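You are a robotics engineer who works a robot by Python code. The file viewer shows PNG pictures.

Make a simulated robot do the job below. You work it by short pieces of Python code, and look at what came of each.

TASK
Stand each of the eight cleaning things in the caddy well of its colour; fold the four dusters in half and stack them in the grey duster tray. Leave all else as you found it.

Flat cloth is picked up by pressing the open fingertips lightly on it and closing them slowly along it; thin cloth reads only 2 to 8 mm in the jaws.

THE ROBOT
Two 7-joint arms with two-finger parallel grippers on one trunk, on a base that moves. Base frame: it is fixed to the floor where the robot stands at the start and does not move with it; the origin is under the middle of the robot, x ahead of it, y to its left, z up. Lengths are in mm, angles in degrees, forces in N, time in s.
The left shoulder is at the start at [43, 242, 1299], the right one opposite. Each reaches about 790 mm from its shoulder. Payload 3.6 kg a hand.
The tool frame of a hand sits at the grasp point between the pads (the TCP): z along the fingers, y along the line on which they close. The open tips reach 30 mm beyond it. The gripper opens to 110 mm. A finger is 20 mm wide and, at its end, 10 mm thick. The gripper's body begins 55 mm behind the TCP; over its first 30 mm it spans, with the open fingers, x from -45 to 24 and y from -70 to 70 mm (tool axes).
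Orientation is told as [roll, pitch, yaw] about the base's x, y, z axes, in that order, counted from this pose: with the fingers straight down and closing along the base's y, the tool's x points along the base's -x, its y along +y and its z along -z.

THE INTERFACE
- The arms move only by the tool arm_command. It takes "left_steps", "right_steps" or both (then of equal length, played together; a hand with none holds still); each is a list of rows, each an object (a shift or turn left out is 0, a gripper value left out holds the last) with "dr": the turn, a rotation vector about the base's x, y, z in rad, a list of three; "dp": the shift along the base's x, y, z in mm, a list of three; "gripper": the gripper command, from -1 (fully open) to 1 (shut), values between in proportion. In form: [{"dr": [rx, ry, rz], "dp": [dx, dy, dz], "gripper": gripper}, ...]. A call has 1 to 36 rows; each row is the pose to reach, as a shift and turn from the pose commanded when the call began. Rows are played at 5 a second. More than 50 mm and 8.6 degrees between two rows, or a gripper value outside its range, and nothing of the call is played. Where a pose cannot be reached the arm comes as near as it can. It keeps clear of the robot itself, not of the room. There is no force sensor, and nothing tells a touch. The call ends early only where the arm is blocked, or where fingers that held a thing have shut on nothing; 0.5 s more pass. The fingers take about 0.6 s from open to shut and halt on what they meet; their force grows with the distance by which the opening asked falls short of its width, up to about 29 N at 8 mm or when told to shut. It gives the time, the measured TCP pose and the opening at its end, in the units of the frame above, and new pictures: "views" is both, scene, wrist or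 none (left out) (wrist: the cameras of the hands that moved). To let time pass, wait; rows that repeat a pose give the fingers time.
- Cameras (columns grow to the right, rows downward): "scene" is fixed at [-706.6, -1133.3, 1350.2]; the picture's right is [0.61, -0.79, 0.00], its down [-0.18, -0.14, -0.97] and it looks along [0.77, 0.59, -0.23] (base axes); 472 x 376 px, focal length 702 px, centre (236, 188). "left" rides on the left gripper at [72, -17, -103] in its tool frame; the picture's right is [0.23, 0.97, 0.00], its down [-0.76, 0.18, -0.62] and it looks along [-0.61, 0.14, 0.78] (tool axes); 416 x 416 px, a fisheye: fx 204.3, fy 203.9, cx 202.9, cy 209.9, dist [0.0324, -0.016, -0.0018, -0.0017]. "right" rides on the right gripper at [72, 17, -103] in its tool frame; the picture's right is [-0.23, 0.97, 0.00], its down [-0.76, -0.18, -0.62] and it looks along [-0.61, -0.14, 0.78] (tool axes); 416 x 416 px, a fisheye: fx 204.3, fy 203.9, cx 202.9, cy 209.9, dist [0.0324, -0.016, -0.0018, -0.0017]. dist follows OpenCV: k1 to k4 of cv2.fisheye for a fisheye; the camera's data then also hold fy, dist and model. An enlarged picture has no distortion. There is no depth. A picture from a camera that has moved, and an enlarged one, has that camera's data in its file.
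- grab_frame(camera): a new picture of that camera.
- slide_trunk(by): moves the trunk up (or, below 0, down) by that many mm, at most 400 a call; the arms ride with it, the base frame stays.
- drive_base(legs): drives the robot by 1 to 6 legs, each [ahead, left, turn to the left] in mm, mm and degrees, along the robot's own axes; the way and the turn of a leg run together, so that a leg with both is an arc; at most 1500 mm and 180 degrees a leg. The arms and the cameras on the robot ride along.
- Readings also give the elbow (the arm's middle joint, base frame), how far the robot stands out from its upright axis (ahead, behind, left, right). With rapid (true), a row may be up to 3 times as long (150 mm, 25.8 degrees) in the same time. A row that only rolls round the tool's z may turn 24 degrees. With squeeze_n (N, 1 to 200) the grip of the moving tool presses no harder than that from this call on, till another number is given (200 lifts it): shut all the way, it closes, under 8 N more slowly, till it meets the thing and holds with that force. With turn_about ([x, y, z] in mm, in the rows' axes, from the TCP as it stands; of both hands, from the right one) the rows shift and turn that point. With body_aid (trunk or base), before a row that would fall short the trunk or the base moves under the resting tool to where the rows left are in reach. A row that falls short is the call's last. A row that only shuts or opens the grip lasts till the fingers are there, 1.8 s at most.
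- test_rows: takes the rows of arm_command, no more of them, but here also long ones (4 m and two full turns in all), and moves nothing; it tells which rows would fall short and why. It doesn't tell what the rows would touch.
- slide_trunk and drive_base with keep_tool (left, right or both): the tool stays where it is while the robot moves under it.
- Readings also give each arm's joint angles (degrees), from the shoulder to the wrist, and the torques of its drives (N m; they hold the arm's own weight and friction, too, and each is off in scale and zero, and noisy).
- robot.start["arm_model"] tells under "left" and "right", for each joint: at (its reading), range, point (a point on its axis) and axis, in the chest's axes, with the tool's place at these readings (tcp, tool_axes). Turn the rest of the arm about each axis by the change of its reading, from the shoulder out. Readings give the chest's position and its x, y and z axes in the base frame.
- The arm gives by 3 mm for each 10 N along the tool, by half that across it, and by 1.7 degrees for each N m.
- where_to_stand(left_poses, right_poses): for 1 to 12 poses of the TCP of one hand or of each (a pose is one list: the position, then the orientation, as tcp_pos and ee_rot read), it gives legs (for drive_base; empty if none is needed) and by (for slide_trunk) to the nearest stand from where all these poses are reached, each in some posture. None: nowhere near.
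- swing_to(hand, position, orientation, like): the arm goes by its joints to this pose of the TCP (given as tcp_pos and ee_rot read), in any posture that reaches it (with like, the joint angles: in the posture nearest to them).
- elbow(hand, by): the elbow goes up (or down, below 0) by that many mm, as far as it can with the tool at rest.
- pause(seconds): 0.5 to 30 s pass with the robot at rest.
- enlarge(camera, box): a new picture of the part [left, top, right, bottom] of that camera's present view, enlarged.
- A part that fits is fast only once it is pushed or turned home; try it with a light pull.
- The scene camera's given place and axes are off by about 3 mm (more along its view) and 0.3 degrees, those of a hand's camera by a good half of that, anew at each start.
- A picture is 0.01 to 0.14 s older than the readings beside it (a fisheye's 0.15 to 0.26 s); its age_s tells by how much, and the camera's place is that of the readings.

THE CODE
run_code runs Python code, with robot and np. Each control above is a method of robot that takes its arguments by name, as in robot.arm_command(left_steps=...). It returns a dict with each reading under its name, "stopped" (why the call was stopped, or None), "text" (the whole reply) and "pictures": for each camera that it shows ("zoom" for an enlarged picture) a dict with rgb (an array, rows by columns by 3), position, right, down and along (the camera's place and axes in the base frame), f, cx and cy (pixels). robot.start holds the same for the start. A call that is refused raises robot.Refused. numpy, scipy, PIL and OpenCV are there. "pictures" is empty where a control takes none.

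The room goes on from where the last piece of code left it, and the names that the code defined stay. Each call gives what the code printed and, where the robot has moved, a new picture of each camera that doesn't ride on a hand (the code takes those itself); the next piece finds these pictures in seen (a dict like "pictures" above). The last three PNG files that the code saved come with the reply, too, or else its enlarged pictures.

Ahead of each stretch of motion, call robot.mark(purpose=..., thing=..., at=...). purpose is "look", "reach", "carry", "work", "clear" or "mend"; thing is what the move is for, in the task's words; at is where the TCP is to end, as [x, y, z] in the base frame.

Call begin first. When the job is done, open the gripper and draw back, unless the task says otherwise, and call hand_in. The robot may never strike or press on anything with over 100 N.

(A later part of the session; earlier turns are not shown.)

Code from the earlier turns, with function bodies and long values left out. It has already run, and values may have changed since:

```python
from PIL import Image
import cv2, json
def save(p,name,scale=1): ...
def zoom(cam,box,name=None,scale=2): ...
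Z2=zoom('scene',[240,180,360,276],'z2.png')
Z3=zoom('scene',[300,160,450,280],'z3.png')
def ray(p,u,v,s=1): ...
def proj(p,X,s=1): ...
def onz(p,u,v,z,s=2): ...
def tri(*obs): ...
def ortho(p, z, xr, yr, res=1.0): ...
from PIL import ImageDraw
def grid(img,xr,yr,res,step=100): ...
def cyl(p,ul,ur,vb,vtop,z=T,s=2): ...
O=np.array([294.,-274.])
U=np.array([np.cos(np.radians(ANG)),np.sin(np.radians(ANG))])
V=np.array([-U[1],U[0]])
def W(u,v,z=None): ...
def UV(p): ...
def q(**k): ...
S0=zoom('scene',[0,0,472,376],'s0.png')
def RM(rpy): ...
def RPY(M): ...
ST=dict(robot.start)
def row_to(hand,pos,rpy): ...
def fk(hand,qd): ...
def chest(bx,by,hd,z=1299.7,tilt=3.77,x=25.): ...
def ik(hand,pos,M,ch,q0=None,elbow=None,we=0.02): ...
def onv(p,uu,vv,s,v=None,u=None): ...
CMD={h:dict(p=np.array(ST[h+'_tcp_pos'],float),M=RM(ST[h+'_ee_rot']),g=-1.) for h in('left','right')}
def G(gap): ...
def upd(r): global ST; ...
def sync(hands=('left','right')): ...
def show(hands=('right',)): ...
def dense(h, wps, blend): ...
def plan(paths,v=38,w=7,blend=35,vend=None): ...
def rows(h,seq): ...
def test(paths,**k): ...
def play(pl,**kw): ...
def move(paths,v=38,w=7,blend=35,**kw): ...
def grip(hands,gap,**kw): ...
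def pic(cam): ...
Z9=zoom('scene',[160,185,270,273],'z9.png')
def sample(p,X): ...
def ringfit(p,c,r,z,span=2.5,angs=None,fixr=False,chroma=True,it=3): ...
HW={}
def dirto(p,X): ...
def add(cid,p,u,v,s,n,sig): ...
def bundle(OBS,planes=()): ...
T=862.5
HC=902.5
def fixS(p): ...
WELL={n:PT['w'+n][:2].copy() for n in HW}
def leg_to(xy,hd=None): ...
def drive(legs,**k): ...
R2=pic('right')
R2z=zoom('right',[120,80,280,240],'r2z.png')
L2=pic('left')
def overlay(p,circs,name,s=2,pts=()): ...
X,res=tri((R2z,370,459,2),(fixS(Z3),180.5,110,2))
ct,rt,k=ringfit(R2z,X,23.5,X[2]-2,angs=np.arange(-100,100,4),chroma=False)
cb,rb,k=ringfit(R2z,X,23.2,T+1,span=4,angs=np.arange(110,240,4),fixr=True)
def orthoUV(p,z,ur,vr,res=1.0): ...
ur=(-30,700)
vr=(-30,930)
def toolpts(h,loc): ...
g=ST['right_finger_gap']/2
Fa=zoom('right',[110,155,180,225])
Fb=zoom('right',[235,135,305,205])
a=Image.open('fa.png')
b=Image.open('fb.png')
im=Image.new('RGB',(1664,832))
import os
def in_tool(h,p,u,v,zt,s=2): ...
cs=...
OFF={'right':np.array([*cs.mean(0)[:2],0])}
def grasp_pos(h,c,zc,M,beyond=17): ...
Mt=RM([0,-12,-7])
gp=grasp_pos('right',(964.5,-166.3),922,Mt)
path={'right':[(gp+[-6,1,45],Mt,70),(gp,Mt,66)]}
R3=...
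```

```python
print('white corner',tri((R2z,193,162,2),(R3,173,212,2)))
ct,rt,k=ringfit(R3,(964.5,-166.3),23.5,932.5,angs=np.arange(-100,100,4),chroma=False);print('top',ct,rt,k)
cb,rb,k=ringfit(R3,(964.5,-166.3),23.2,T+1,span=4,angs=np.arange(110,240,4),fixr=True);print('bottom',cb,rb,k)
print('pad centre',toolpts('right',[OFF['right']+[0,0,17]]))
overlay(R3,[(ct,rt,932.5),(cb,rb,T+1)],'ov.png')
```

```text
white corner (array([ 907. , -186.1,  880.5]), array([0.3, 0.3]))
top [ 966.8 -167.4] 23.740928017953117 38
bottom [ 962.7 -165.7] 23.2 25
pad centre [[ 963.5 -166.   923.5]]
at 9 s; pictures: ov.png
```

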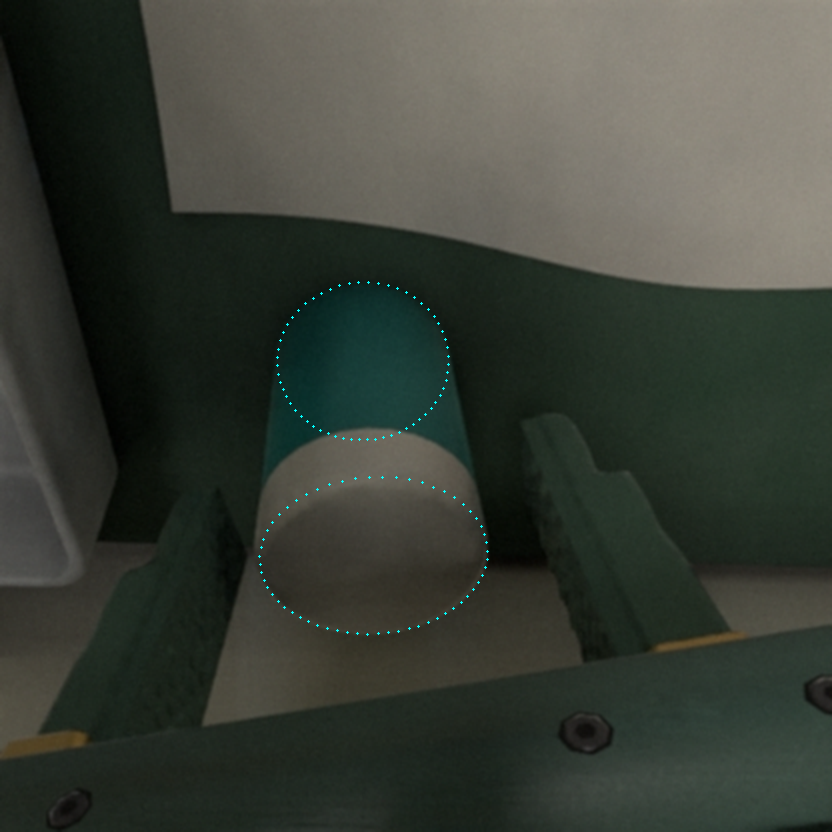

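```python
robot.mark(purpose='reach',thing='teal cleaning jar',at=gp.tolist())
grip('right',0);print(ST['right_finger_gap'])
assert 40<ST['right_finger_gap']<50
R4=zoom('right',[110,70,310,270])
cb,rb,k=ringfit(R4,(963.5,-166),23.2,T+1,span=4,angs=np.arange(110,240,4),fixr=True);print('bottom',cb,k)
HELD=RM(ST['right_ee_rot']).T@(np.array([*cb,T])-ST['right_tcp_pos']);print('held',HELD)
A=np.array([125.,30.]);dxy=A-ST['robot x, y, heading'][:2]
tgt=np.array([*(WELL['teal']-dxy),T+80])-Mt@HELD
robot.mark(purpose='carry',thing='teal cleaning jar',at=(tgt+[*dxy,0]).tolist())
move({'right':[(gp+[-3,0,70],),(tgt,)]},v=30,blend=30);show()
drive([leg_to(A)]);show(('left','right'))
R5=zoom('right',[110,70,310,270],'r5.png')
```

```text
46.2
bottom [ 962.3 -166.4] 27
held [15.7 -1.6 76.2]
right tcp [849.8, -175.9, 1021.6] uv [465.1 319.8] rot [0.0, -11.9, -7.0] gap 46.2 | cmd [ 850.6 -176.2 1020.3] | q [63.7, 53.0, -64.6, 95.6, 95.4, -100.9, 76.3] elbow [ 269.3   65.5 1205.1]
t 12.4 stopped None chest [363.6, 151.1, 1300.4] base [339.8, 151.5, -0.5] [-134.8  406.2] out [540.0, 310.0, 340.0, 550.0]
left tcp [402.1, 31.9, 1073.6] uv [-28.5 323.2] rot [0.2, 0.4, -0.9] gap 110.0 | cmd [ 402.1   31.9 1073.6] | q [106.0, 9.5, -107.2, 122.0, 117.3, -84.2, 134.0] elbow [ -75.2  592.1 1357.9]
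right tcp [630.2, -293.3, 1021.7] uv [313.9 121.9] rot [0.0, -11.8, -6.9] gap 46.2 | cmd [ 630.2 -293.3 1021.7] | q [63.7, 53.0, -64.6, 95.6, 95.4, -100.9, 76.3] elbow [ 116.9 -133.5 1206. ]
t 14.6 stopped None chest [143.6, 33.1, 1300.2] base [115.0, 34.4, -0.3] [-290.8  206.4] out [550.0, 320.0, 340.0, 550.0]
at 15 s; pictures: scene, r5.png
```

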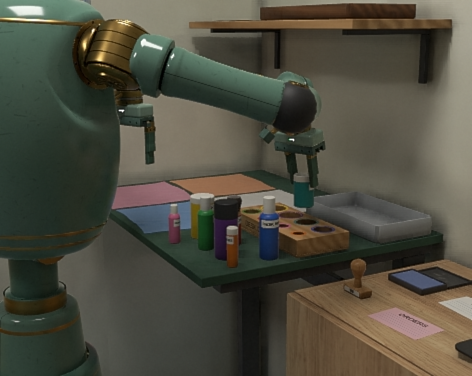

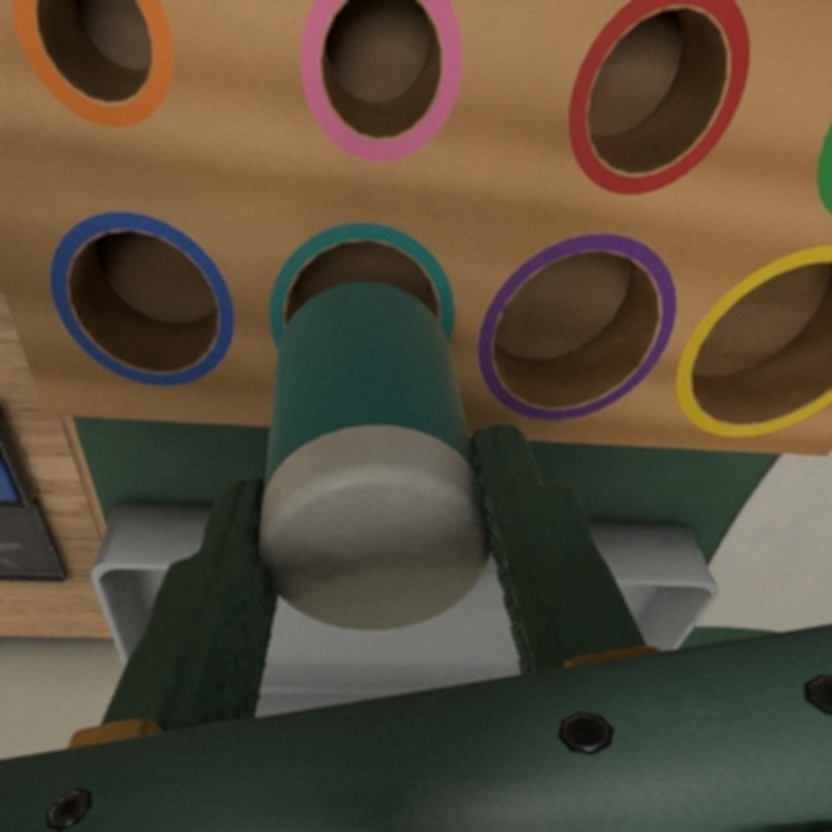

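```python
sc=(1107-902.5)/(1107-899.)
RO={n:HW[n][1]*sc for n in HW};RI={n:HW[n][2]*sc for n in HW};print({n:round(2*RI[n],1) for n in RI})
WN={}
for n in('blue','purple','teal','red','pink','orange','yellow'):
    c,r,k=ringfit(R5,WELL[n],RO[n],HC,span=4,angs=np.arange(90,270,4) if n=='teal' else None);WN[n]=c;print(n,c,c-WELL[n],round(r/RO[n],3),k)
print(np.linalg.norm(WN['blue']-WN['red']),np.linalg.norm(WELL['blue']-WELL['red']),np.linalg.norm(WN['blue']-WN['purple']),np.linalg.norm(WELL['blue']-WELL['purple']))
B=toolpts('right',HELD);cb,rb,k=ringfit(R5,B,23.2,B[2]+1,span=3,angs=np.arange(110,240,4),fixr=True);print('bottom',B,cb,k)
Z11=fixS(zoom('scene',[270,160,350,224],'z11.png'))
overlay(R5,[(cb,23.2,B[2]+1),(WN['teal'],RO['teal'],HC)],'ov.png')
# well depth from the floor circle of the pink well
for zf in(864,866,868,870): print(zf,ringfit(R5,WN['purple'],RI['purple'],zf,span=3,angs=np.arange(-30,70,4),fixr=True,chroma=False),WN['purple'])
```

```text
{'yellow': np.float64(59.7), 'green': np.float64(39.4), 'purple': np.float64(53.9), 'red': np.float64(34.3), 'teal': np.float64(49.0), 'pink': np.float64(29.5), 'blue': np.float64(43.8), 'orange': np.float64(25.3)}
blue [ 609.7 -359.2] [2.2 1.9] 0.998 71
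purple [ 669.1 -232.8] [2.6 2. ] 0.998 69
teal [ 638.8 -297.5] [2.6 1.8] 0.999 45
red [ 609.9 -207.2] [2.4 0. ] 0.912 34
pink [ 579.1 -272.7] [ 1.7 -0.7] 0.864 29
orange [ 550.7 -331.6] [2.1 2.2] 1.003 43
yellow [ 699.  -166.2] [0.8 1.1] 0.948 24
151.95911979167803 153.7977892926331 139.61893405698675 139.3693481086144
bottom [ 630.2 -294.9  943.9] [ 630.1 -295.1] 29
864 (array([ 672.3, -231.6]), np.float64(26.927869343620884), 22) [ 669.1 -232.8]
866 (array([ 671. , -231.9]), np.float64(26.927869343620884), 22) [ 669.1 -232.8]
868 (array([ 669.6, -232.2]), np.float64(26.927869343620884), 24) [ 669.1 -232.8]
870 (array([ 668.3, -232.5]), np.float64(26.927869343620884), 23) [ 669.1 -232.8]
at 15 s; pictures: z11.png, ov.png
```

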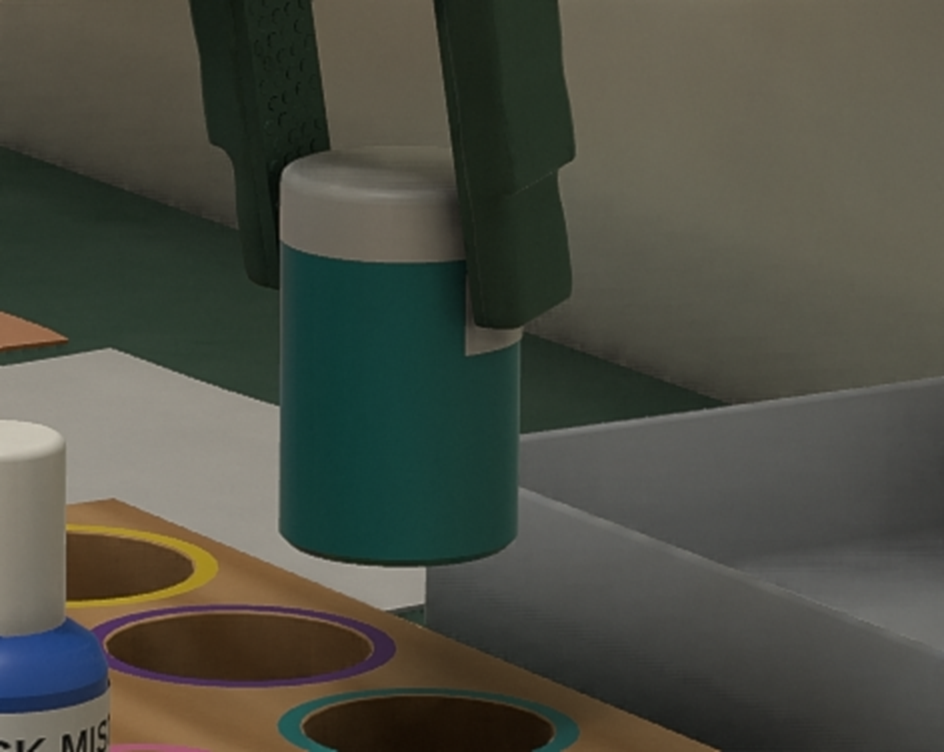

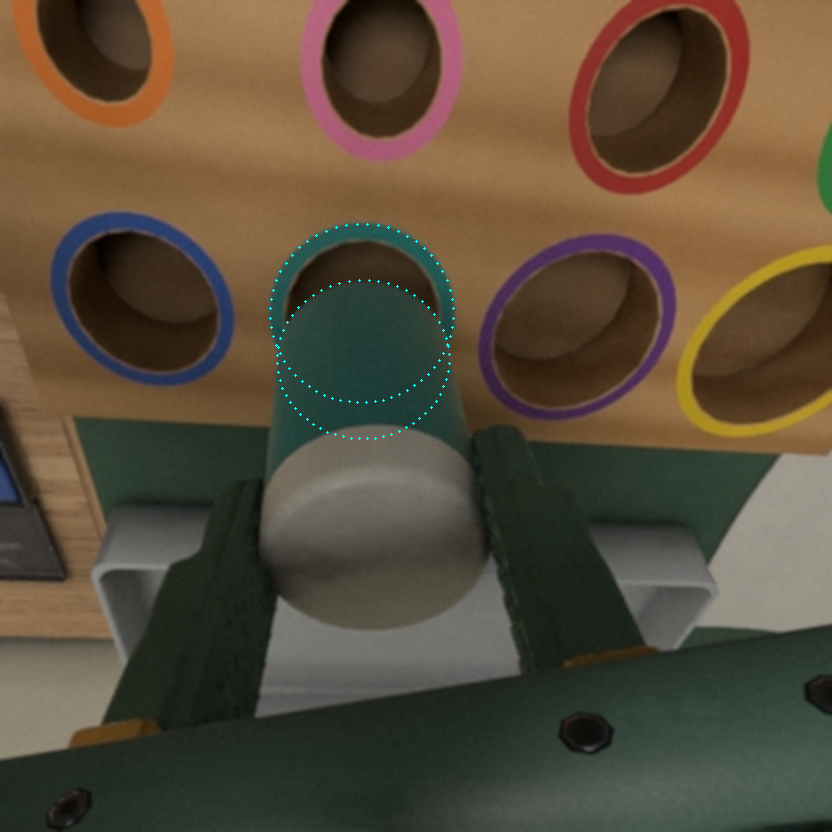

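```python
WELL={n:WELL[n]+[2.4,1.9] for n in WELL}
ZF=868.7
def rel(h,d,v=20,**k): return move({h:[(CMD[h]['p']+np.array(d,float),)]},v=v,**k)
d=np.array([*(WN['teal']-cb),HC+6-B[2]]);print(d)
robot.mark(purpose='carry',thing='teal cleaning jar',at=(CMD['right']['p']+d+[0,0,ZF-HC-6]).tolist())
rel('right',d);show()
def box_at(p,X,half,asp=1.):
    u,v=proj(p,X);return [float(u-half),float(v-half*asp),float(u+half),float(v+half*asp)]
def hz(h,X,half,name=None):
    p=pic(h);b=box_at(p,X,half);b=[int(np.clip(round(x),0,416)) for x in b];return zoom(h,b,name)
S0f=fixS(S0)
def sz(X,half=40,name=None):
    b=box_at(S0f,X,half,0.8);return fixS(zoom('scene',[int(round(x)) for x in b],name))
def check(n,rad,name='ov.png'):
    B=toolpts('right',HELD)
    p=hz('right',[*WELL[n],HC],45)
    a0=np.degrees(np.arctan2(*(p['position'][:2]-B[:2])[::-1]))
    cw,r,k=ringfit(p,WELL[n],RO[n],HC,span=3.5,angs=a0+np.arange(-100,100,4),fixr=True)
    cb,rb,k2=ringfit(p,B,rad,B[2]+1,span=2,angs=a0+np.arange(-70,70,4),fixr=True)
    overlay(p,[(cb,rad,B[2]+1),(cw,RO[n],HC)],name)
    print('well',cw,k,'foot',cb,k2,'B',B,'err',np.round(cw-cb,2).tolist())
    s=sz([*WELL[n],HC+10],24,'sc.png')
    return cw-cb,B
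err,B=check('teal',23.2)
```

```text
[  8.7  -2.4 -35.4]
right tcp [638.4, -296.6, 986.2] uv [322.8 122.3] rot [0.0, -11.9, -6.9] gap 46.2 | cmd [ 638.9 -295.7  986.3] | q [60.4, 50.6, -64.7, 90.6, 90.3, -95.7, 71.8] elbow [ 115.9 -124.2 1190. ]
t 15.7 stopped None chest [143.0, 32.1, 1300.4] base [115.3, 34.5, -0.3] [-290.5  206.6] out [550.0, 320.0, 340.0, 540.0]
well [ 636.8 -299.7] 45 foot [ 638.8 -298.2] 31 B [ 638.6 -298.2  908.4] err [-2.01, -1.48]
at 16 s; pictures: scene, ov.png, sc.png
```

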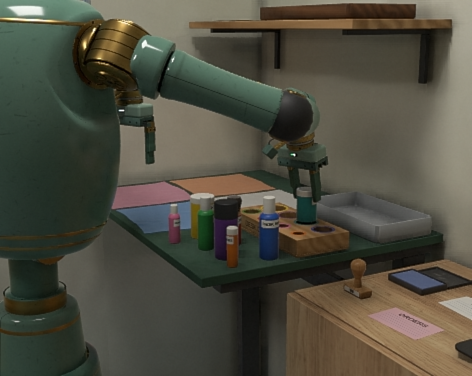

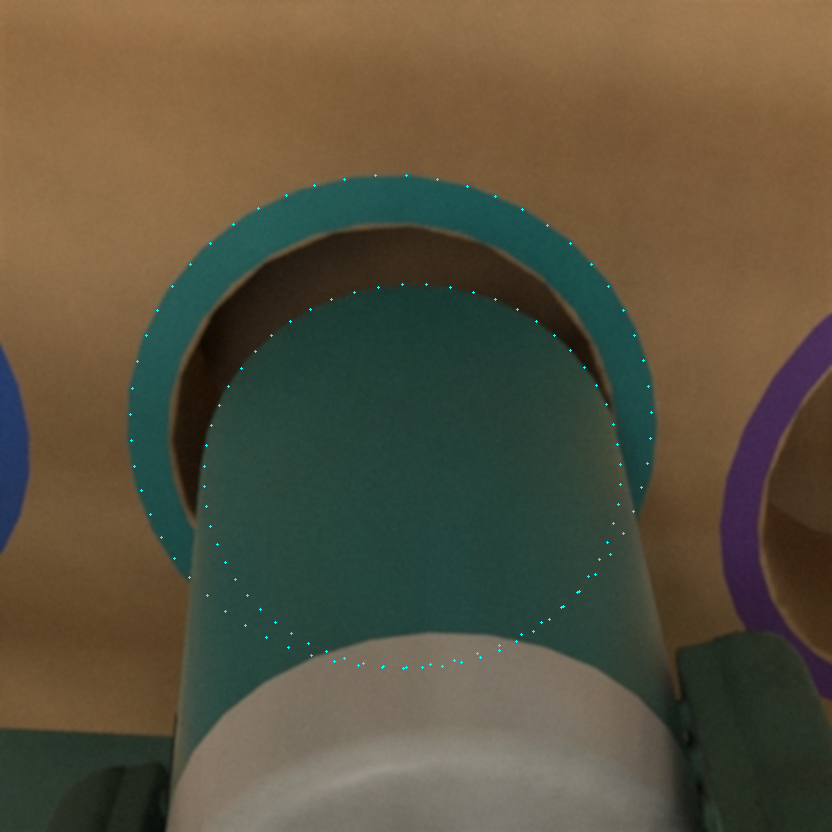

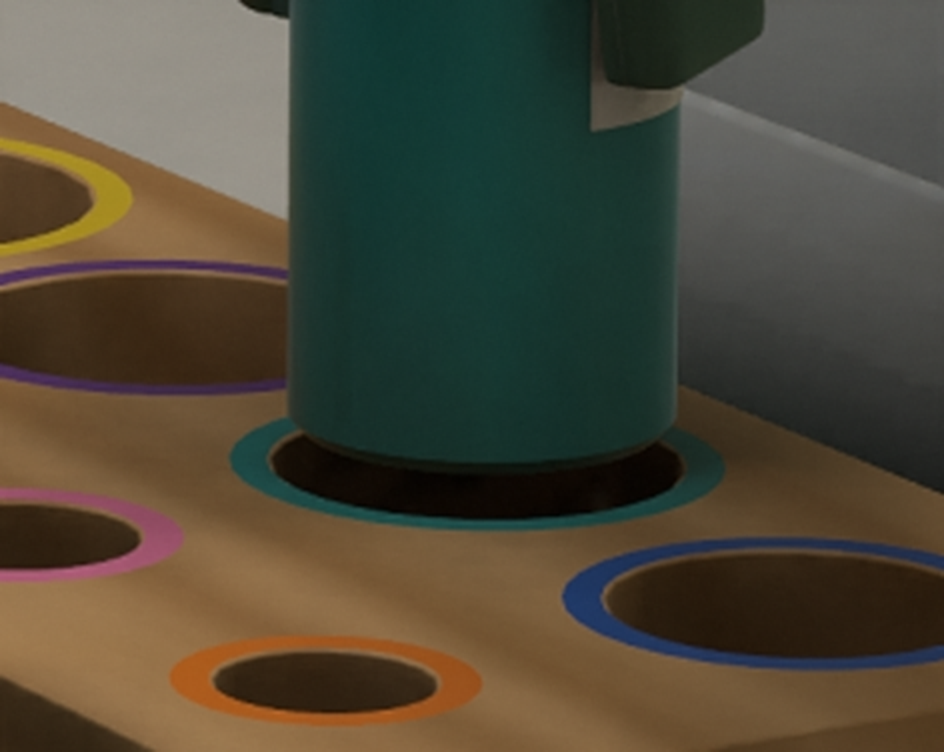

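```python
def insert(err,h,depth=33.8):
    p0=CMD['right']['p'].copy();M=CMD['right']['M'];g=CMD['right']['g'];e=np.array([*err,0.])
    zs=[1.0,h+1,h+8,h+19,h+depth-5,h+depth]
    play({'right':[(p0+e-[0,0,z],M,g) for z in zs]});show();print(ST['right_joint torques'])
print(ST['right_joint torques'])
insert((-2.7,-1.4),3.8)
p=hz('right',[*WELL['teal'],HC+10],60,'ov.png');s=sz([*WELL['teal'],HC+20],30,'sc.png')
```

```text
[14.81, 7.33, 6.13, 3.02, -0.25, 0.19, 0.12]
right tcp [636.0, -298.1, 948.5] uv [321.2 119.9] rot [0.0, -11.9, -7.0] gap 46.2 | cmd [ 636.2 -297.1  948.7] | q [56.6, 49.2, -65.1, 87.6, 85.5, -90.1, 68.8] elbow [ 111.1 -120.9 1174. ]
t 17.2 stopped None chest [143.0, 32.1, 1300.4] base [115.3, 34.5, -0.3] [-290.5  206.6] out [550.0, 320.0, 340.0, 540.0]
[14.46, 7.57, 5.95, 3.22, -0.35, 0.3, 0.08]
at 17 s; pictures: scene, ov.png, sc.png
```

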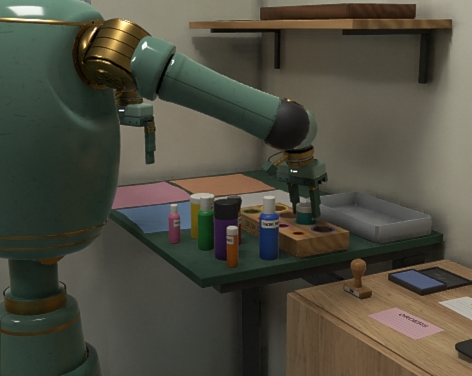

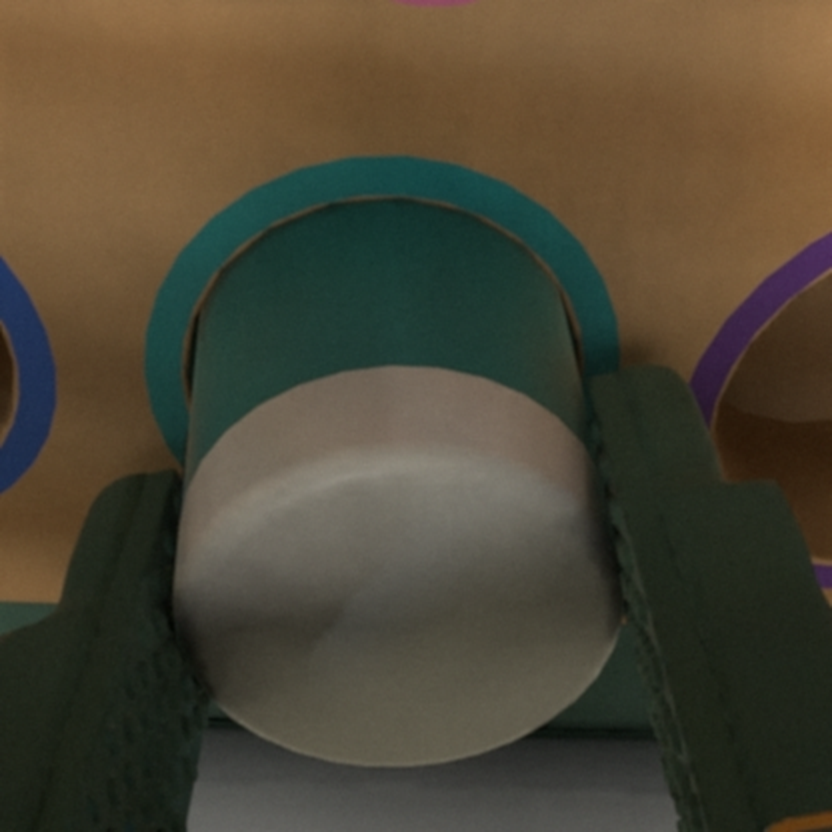

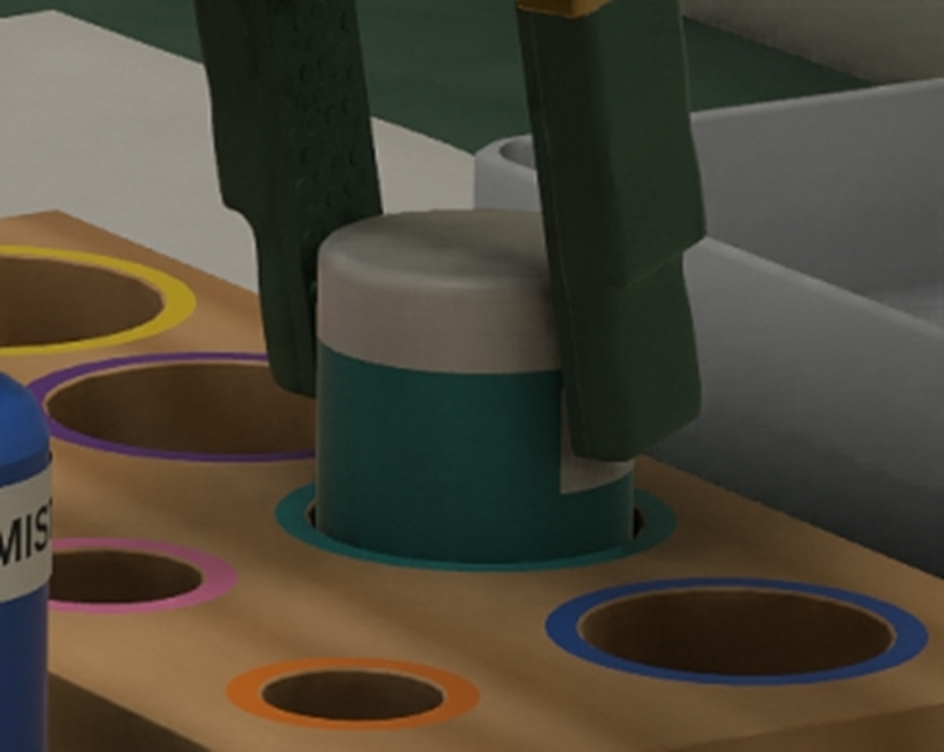

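```python
F1=fixS(Z9);F2=fixS(Z2)
TH={}
for n,a in dict(pink=(F1,79,179,499,173),green=(F1,327,466,558,103),orange=(F1,575,670,704,364),purple=(F1,470,674,642,145),yellow=(F1,266,470,465,93),red=(F1,584,698,517,100),blue=(F2,154,306,627,137)).items():
    c,D,H_=cyl(*a,z=T);TH[n]=dict(c=c,r=D/2,H=H_);print(n,c,UV(c),D,H_)
CAP=dict(pink=8.2,green=11.4,orange=11.6,purple=26,yellow=28.5,red=18,blue=13)
Md=RM([0,0,-10])
def hover_pos(n,M=Md,above=14): return np.array([*TH[n]['c'],T+TH[n]['H']+above+30])-M@OFF['right']
def leave_and_hover(prev,prevgap,n,zup,M=Md,via=()):
    p0=CMD['right']['p'].copy();hp=hover_pos(n,M)
    robot.mark(purpose='clear',thing=prev,at=[p0[0],p0[1],zup])
    grip('right',prevgap)
    robot.mark(purpose='reach',thing=n+' cleaning thing',at=(hp-[0,0,42]).tolist())
    path={'right':[([p0[0],p0[1],zup],None,prevgap)]+list(via)+[([hp[0],hp[1],max(zup,hp[2])],M,2*CAP[n]+20)]+([(hp,M)] if zup>hp[2]+1 else [])}
    assert test(path,blend=25)
    move(path,blend=25);show()
def measure(n):
    t=TH[n];p=hz('right',[*t['c'],T+t['H']*0.7],70)
    a0=np.degrees(np.arctan2(*(p['position'][:2]-t['c'])[::-1]))
    cb,rb,k=ringfit(p,t['c'],t['r'],T+1.5,span=5,angs=a0+np.arange(-66,67,4),fixr=True)
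    overlay(p,[(cb,t['r'],T+1.5),(cb,CAP[n],T+t['H']-1.5)],'ov.png');print('foot',cb,k,'was',t['c'])
    return p,cb
leave_and_hover('teal cleaning jar',62,'blue',1042)
p,cb=measure('blue')
```

```text
pink [434.1 -69.4] [ 42.7 244.3] 27.0 86.8
green [ 442.  -157.2] [ 86.3 167.7] 36.6 117.3
orange [ 383.  -278.5] [82.9 32.9] 23.1 82.0
purple [ 422.9 -231.2] [99.6 92.4] 51.7 121.1
yellow [507.5 -91.9] [118.8 254.2] 56.8 97.7
red [ 505.6 -189.4] [157.5 164.7] 30.6 110.2
blue [ 474.  -307.4] [177.7  44.2] 41.8 131.8
test 8 every row is in reach
right tcp [475.0, -307.0, 1038.0] uv [178.4  45. ] rot [0.1, -0.2, -10.0] gap 44.7 | cmd [ 476.  -305.8 1038.3] | q [61.1, 73.5, -67.4, 123.5, 111.1, -105.8, 91.5] elbow [  64.6 -221.2 1247. ]
t 20.3 stopped None chest [142.8, 32.2, 1300.4] base [115.3, 34.5, -0.3] [-290.5  206.6] out [420.0, 320.0, 340.0, 600.0]
foot [ 475.5 -307.2] 34 was [ 474.  -307.4]
at 20 s; pictures: scene, ov.png
```

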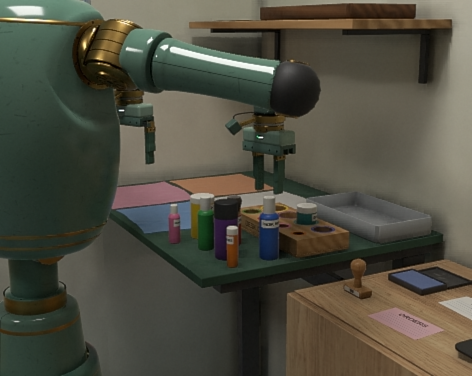

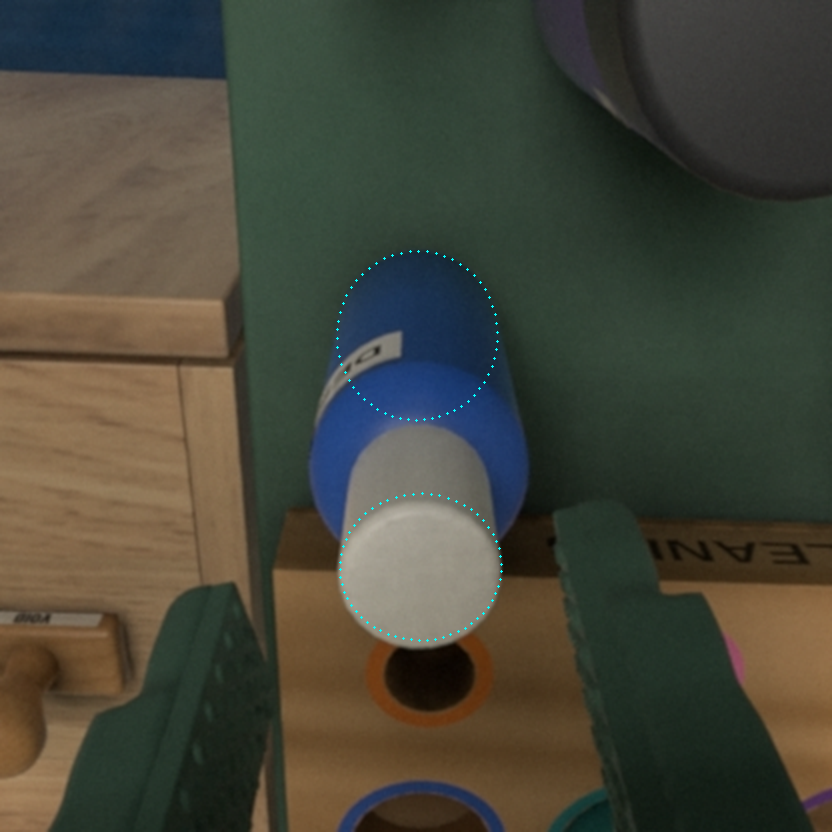

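```python
def pick(n,c,deep=28,lo=None,hi=None):
    global HELD
    M=CMD['right']['M'];t=TH[n]
    cur=toolpts('right',OFF['right'])
    d=np.array([c[0]-cur[0],c[1]-cur[1],T+t['H']+30-deep-cur[2]])
    p0=CMD['right']['p'].copy();g=CMD['right']['g']
    robot.mark(purpose='reach',thing=n+' cleaning thing',at=(p0+d).tolist())
    seq=[(p0+d*[a,a,b],M,g) for a,b in((.8,.22),(1,.6),(1,.9),(1,1))]+[(p0+d,M,1.0)]
    play({'right':seq});print('gap',ST['right_finger_gap'],'tcp',ST['right_tcp_pos'])
    assert 2*CAP[n]-6<ST['right_finger_gap']<2*CAP[n]+4
    p=hz('right',[*c,T+10],45)
    a0=np.degrees(np.arctan2(*(p['position'][:2]-c)[::-1]))
    cb,rb,k=ringfit(p,c,t['r'],T+1.5,span=3,angs=a0+np.arange(-66,67,4),fixr=True);print('foot in grip',cb,k)
    HELD=RM(ST['right_ee_rot']).T@(np.array([*cb,T])-ST['right_tcp_pos']);print('held',HELD)
def carry(n,zfoot,via=(),M=None,hov=6):
    M0=CMD['right']['M'];M=M0 if M is None else M;p0=CMD['right']['p'].copy();bias=p0-ST['right_tcp_pos'];bias[2]=np.clip(bias[2],-1,1)
    f=lambda xy,z,MM:np.array([*xy,z])-MM@HELD+bias
    end=f(WELL[n],HC+hov,M)
    path=[(p0+[0,0,zfoot-T],)]+[(f(xy,z,M),M) for xy,z in via]+[(f(WELL[n],max(zfoot if not via else via[-1][1],HC+hov+14),M),M),(end,M)]
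    path={'right':path}
    vs=[30]*(len(path['right'])-1)+[14]
    assert test(path,v=vs,blend=18)
    robot.mark(purpose='carry',thing=n+' cleaning thing',at=(end-[0,0,hov+34]).tolist())
    move(path,v=vs,blend=18);show()
WELL={n:WELL[n]-[1.2,1.4] for n in WELL}
pick('blue',cb+[.5,0])
carry('blue',HC+22)
err,B=check('blue',TH['blue']['r'])
```

```text
gap 25.2 tcp [478.3, -305.2, 996.7]
foot in grip [ 476.9 -306.7] 34
held [  1.3  -1.7 134.2]
test 9 every row is in reach
right tcp [610.4, -359.0, 1042.5] uv [323.2  53.9] rot [0.0, -0.1, -9.9] gap 25.2 | cmd [ 611.  -358.2 1042.6] | q [67.8, 56.8, -64.2, 86.3, 113.1, -113.2, 72.7] elbow [ 115.9 -148.2 1226.9]
t 24.6 stopped None chest [143.1, 32.2, 1300.4] base [115.3, 34.5, -0.3] [-290.5  206.6] out [550.0, 320.0, 340.0, 560.0]
well [ 608.4 -359.8] 44 foot [ 608.4 -360.2] 34 B [ 609.  -360.5  908.3] err [-0.03, 0.35]
at 25 s; pictures: scene, ov.png, sc.png
```

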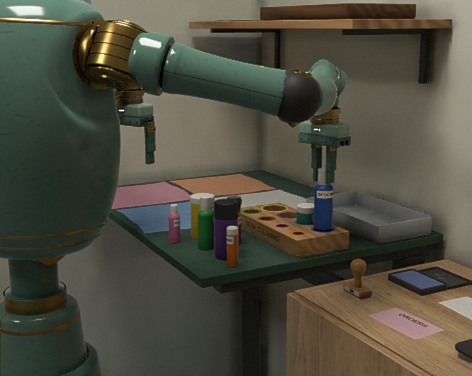

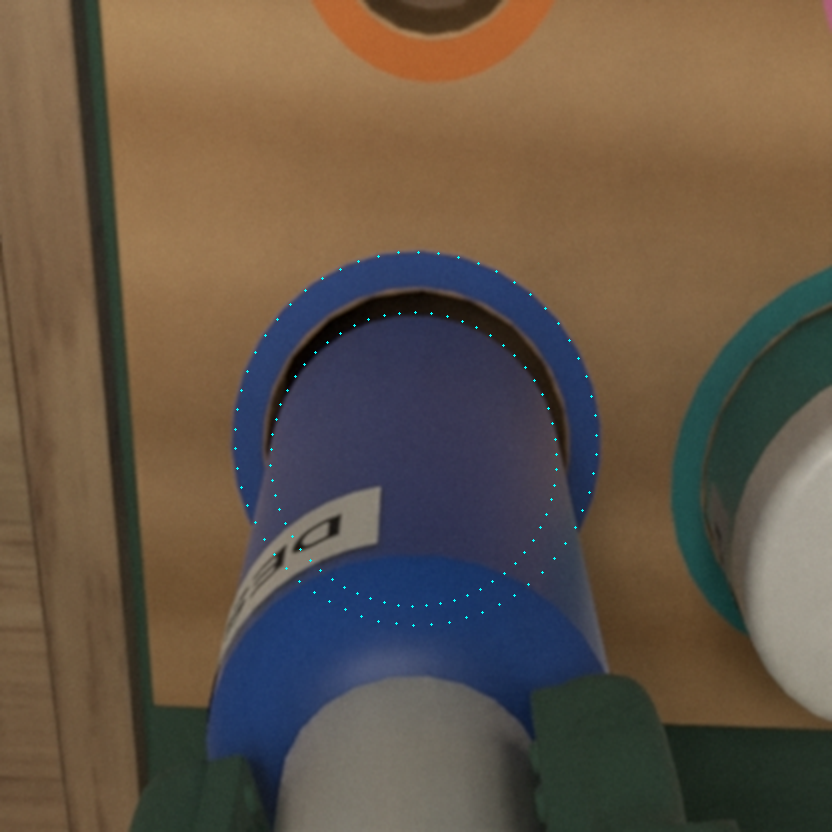

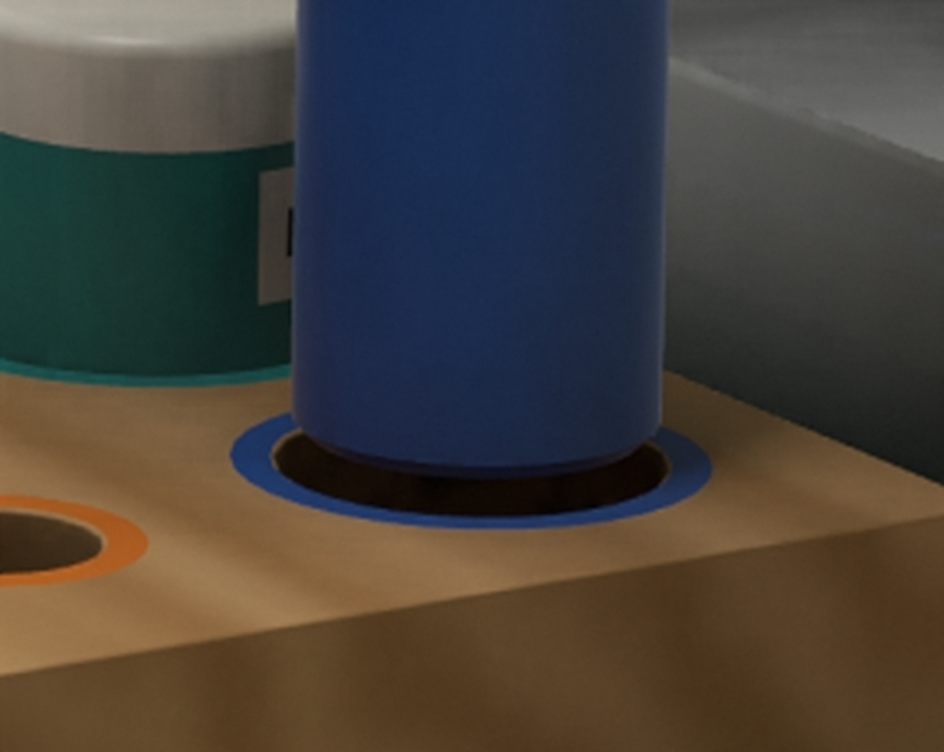

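```python
print(ST['right_joint torques'])
insert((-0.3,0.5),4.0,34.2)
s=sz([*WELL['blue'],HC+50],50,'sc.png')
```

```text
[15.29, 7.39, 5.97, 2.16, 0.03, 0.05, 0.09]
right tcp [609.5, -358.6, 1004.8] uv [322.2  53.9] rot [0.1, -0.3, -10.0] gap 25.2 | cmd [ 610.7 -357.7 1004.4] | q [63.3, 55.7, -63.9, 84.6, 107.5, -107.2, 69.0] elbow [ 111.8 -146.7 1210.1]
t 26.8 stopped None chest [142.8, 32.3, 1300.4] base [115.3, 34.5, -0.3] [-290.5  206.6] out [550.0, 320.0, 340.0, 560.0]
[13.25, 7.46, 5.39, 1.9, 0.23, -0.05, 0.03]
at 27 s; pictures: scene, sc.png
```

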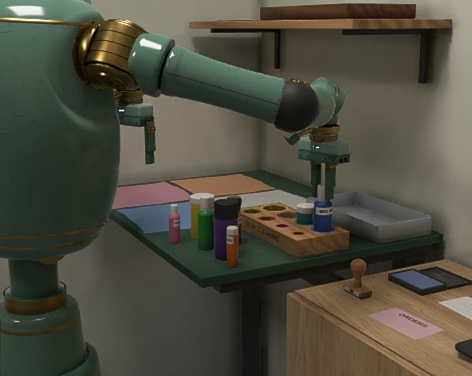

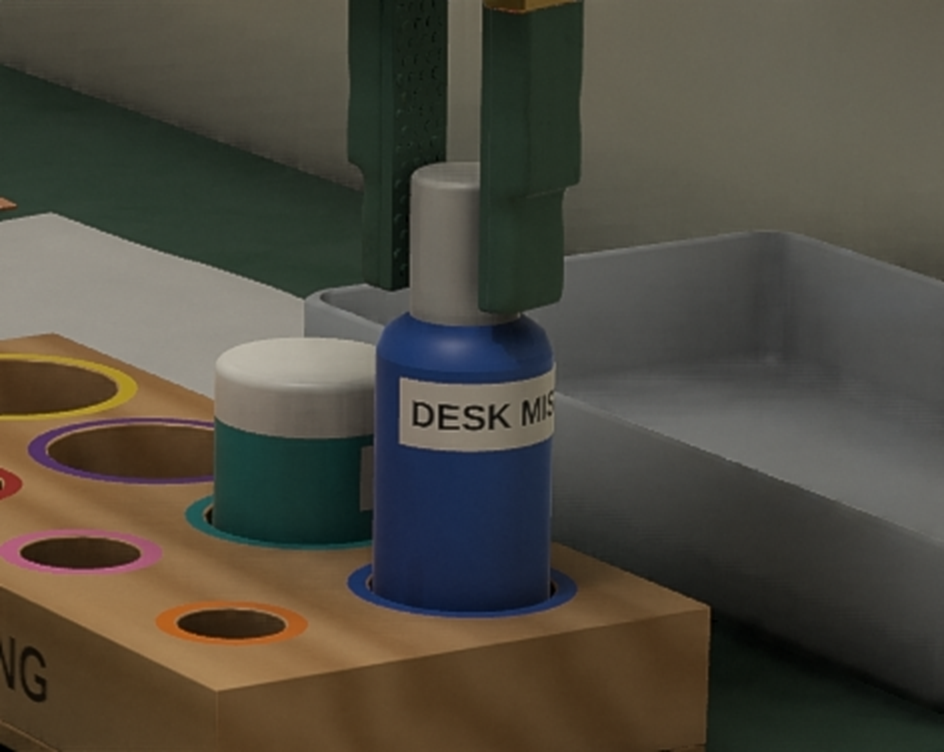

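```python
leave_and_hover('blue cleaning bottle',42,'purple',1048)
p,cb=measure('purple')
```

```text
test 9 every row is in reach
right tcp [423.4, -230.2, 1027.4] uv [99.6 93.5] rot [-0.2, 0.0, -10.0] gap 71.6 | cmd [ 424.9 -229.6 1027.6] | q [61.8, 66.7, -73.6, 136.9, 107.4, -109.6, 113.3] elbow [  83.3 -195.1 1227.1]
t 29.5 stopped None chest [143.2, 32.0, 1300.4] base [115.3, 34.5, -0.3] [-290.5  206.6] out [420.0, 320.0, 340.0, 580.0]
foot [ 422.5 -229.3] 34 was [ 422.9 -231.2]
at 30 s; pictures: scene, ov.png
```

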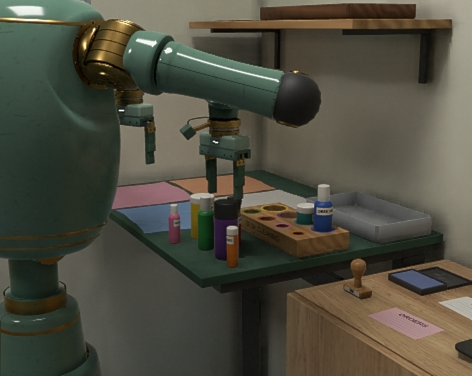

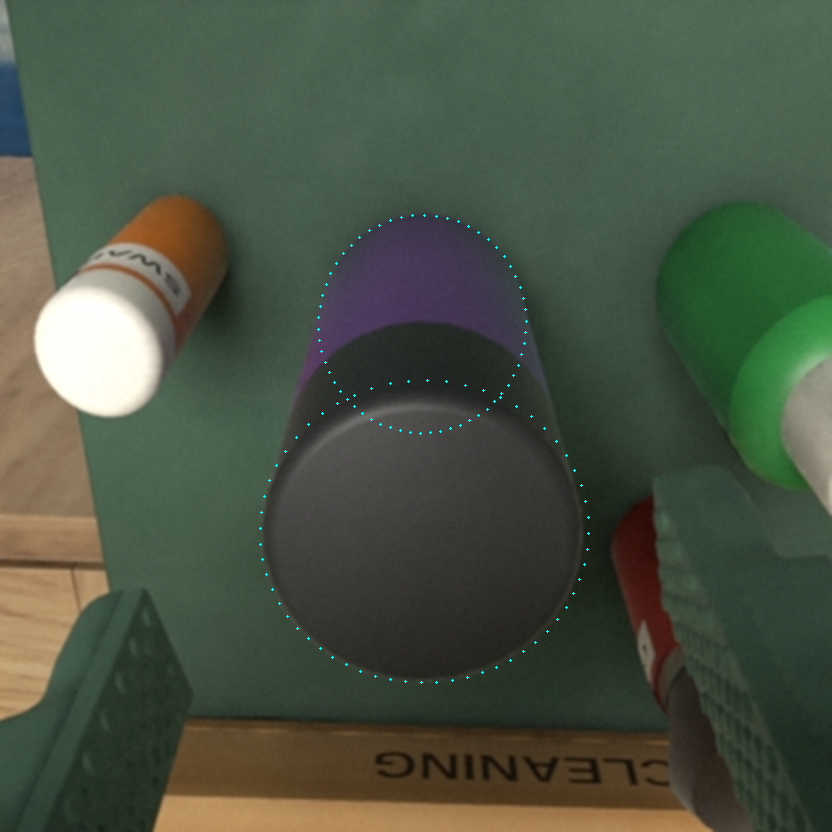

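```python
pick('purple',cb)
carry('purple',HC+22,via=[(W(200,100),HC+24),(W(262,178),HC+24)],hov=7)
err,B=check('purple',TH['purple']['r'])
```

```text
gap 50.6 tcp [424.5, -228.0, 985.6]
foot in grip [ 424.2 -230.2] 34
held [  0.1  -2.7 123.1]
test 13 every row is in reach
right tcp [668.3, -231.2, 1033.5] uv [322.8 194.2] rot [0.2, -0.1, -9.9] gap 50.6 | cmd [ 669.7 -230.7 1032.8] | q [72.5, 35.7, -67.5, 74.7, 109.3, -115.6, 82.8] elbow [ 149.5  -38.6 1211. ]
t 34.6 stopped None chest [143.2, 32.2, 1299.2] base [115.3, 34.5, -0.3] [-290.5  206.6] out [600.0, 320.0, 340.0, 480.0]
well [ 665.8 -233.1] 50 foot [ 667.6 -233.7] 35 B [ 668.  -233.4  910.4] err [-1.84, 0.61]
at 35 s; pictures: scene, ov.png, sc.png
```

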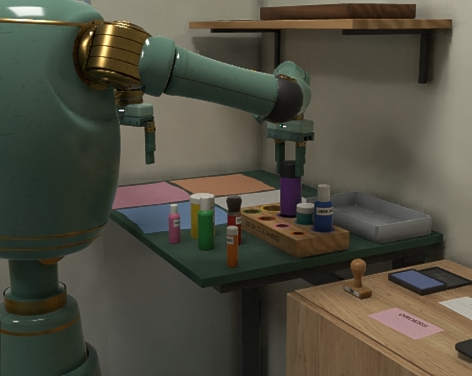

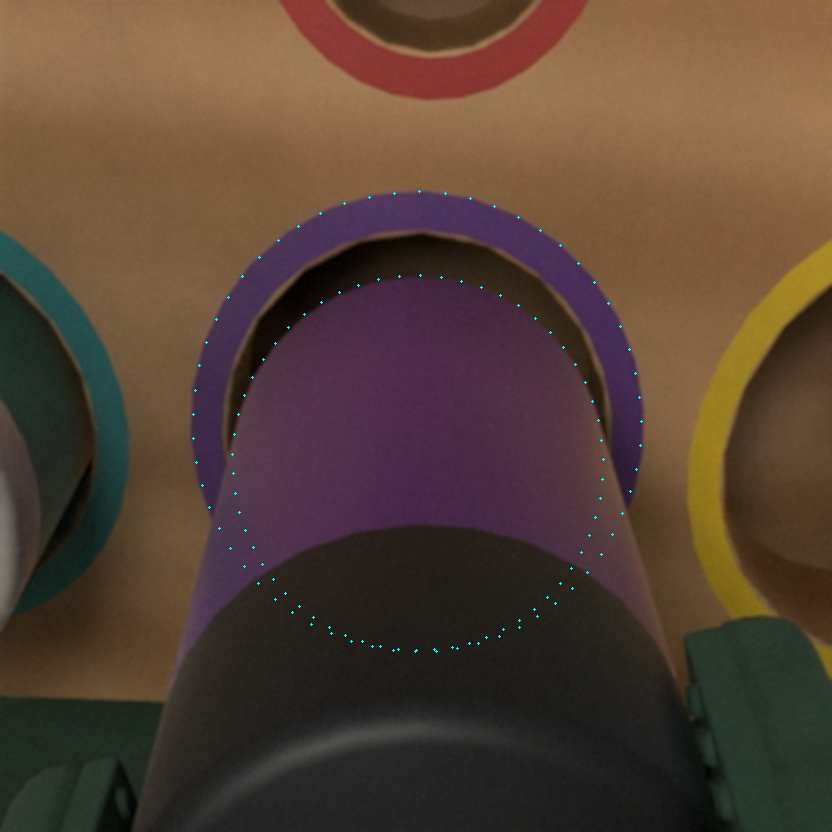

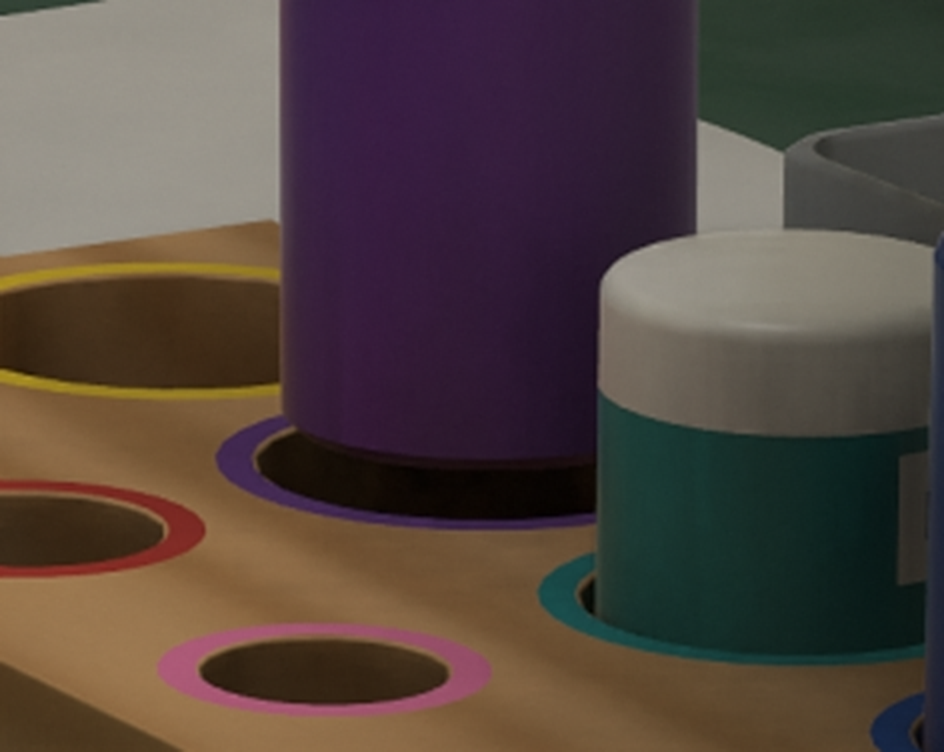

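```python
print(ST['right_joint torques'])
insert((-1.9,0.7),5.3,33.8)
s=sz([*WELL['purple'],HC+50],50,'sc.png')
```

```text
[18.03, 2.9, 5.58, 2.73, -0.14, 0.13, 0.12]
right tcp [666.5, -230.9, 994.6] uv [321.1 193.7] rot [0.3, -0.3, -9.9] gap 50.6 | cmd [ 667.8 -230.   993.7] | q [68.3, 34.8, -67.2, 72.9, 103.6, -110.0, 78.8] elbow [ 143.1  -37.  1192.1]
t 36.2 stopped None chest [142.8, 32.4, 1299.3] base [115.3, 34.5, -0.3] [-290.5  206.6] out [600.0, 320.0, 340.0, 470.0]
[16.17, 4.36, 5.02, 2.99, -0.12, 0.0, 0.0]
at 36 s; pictures: scene, sc.png
```

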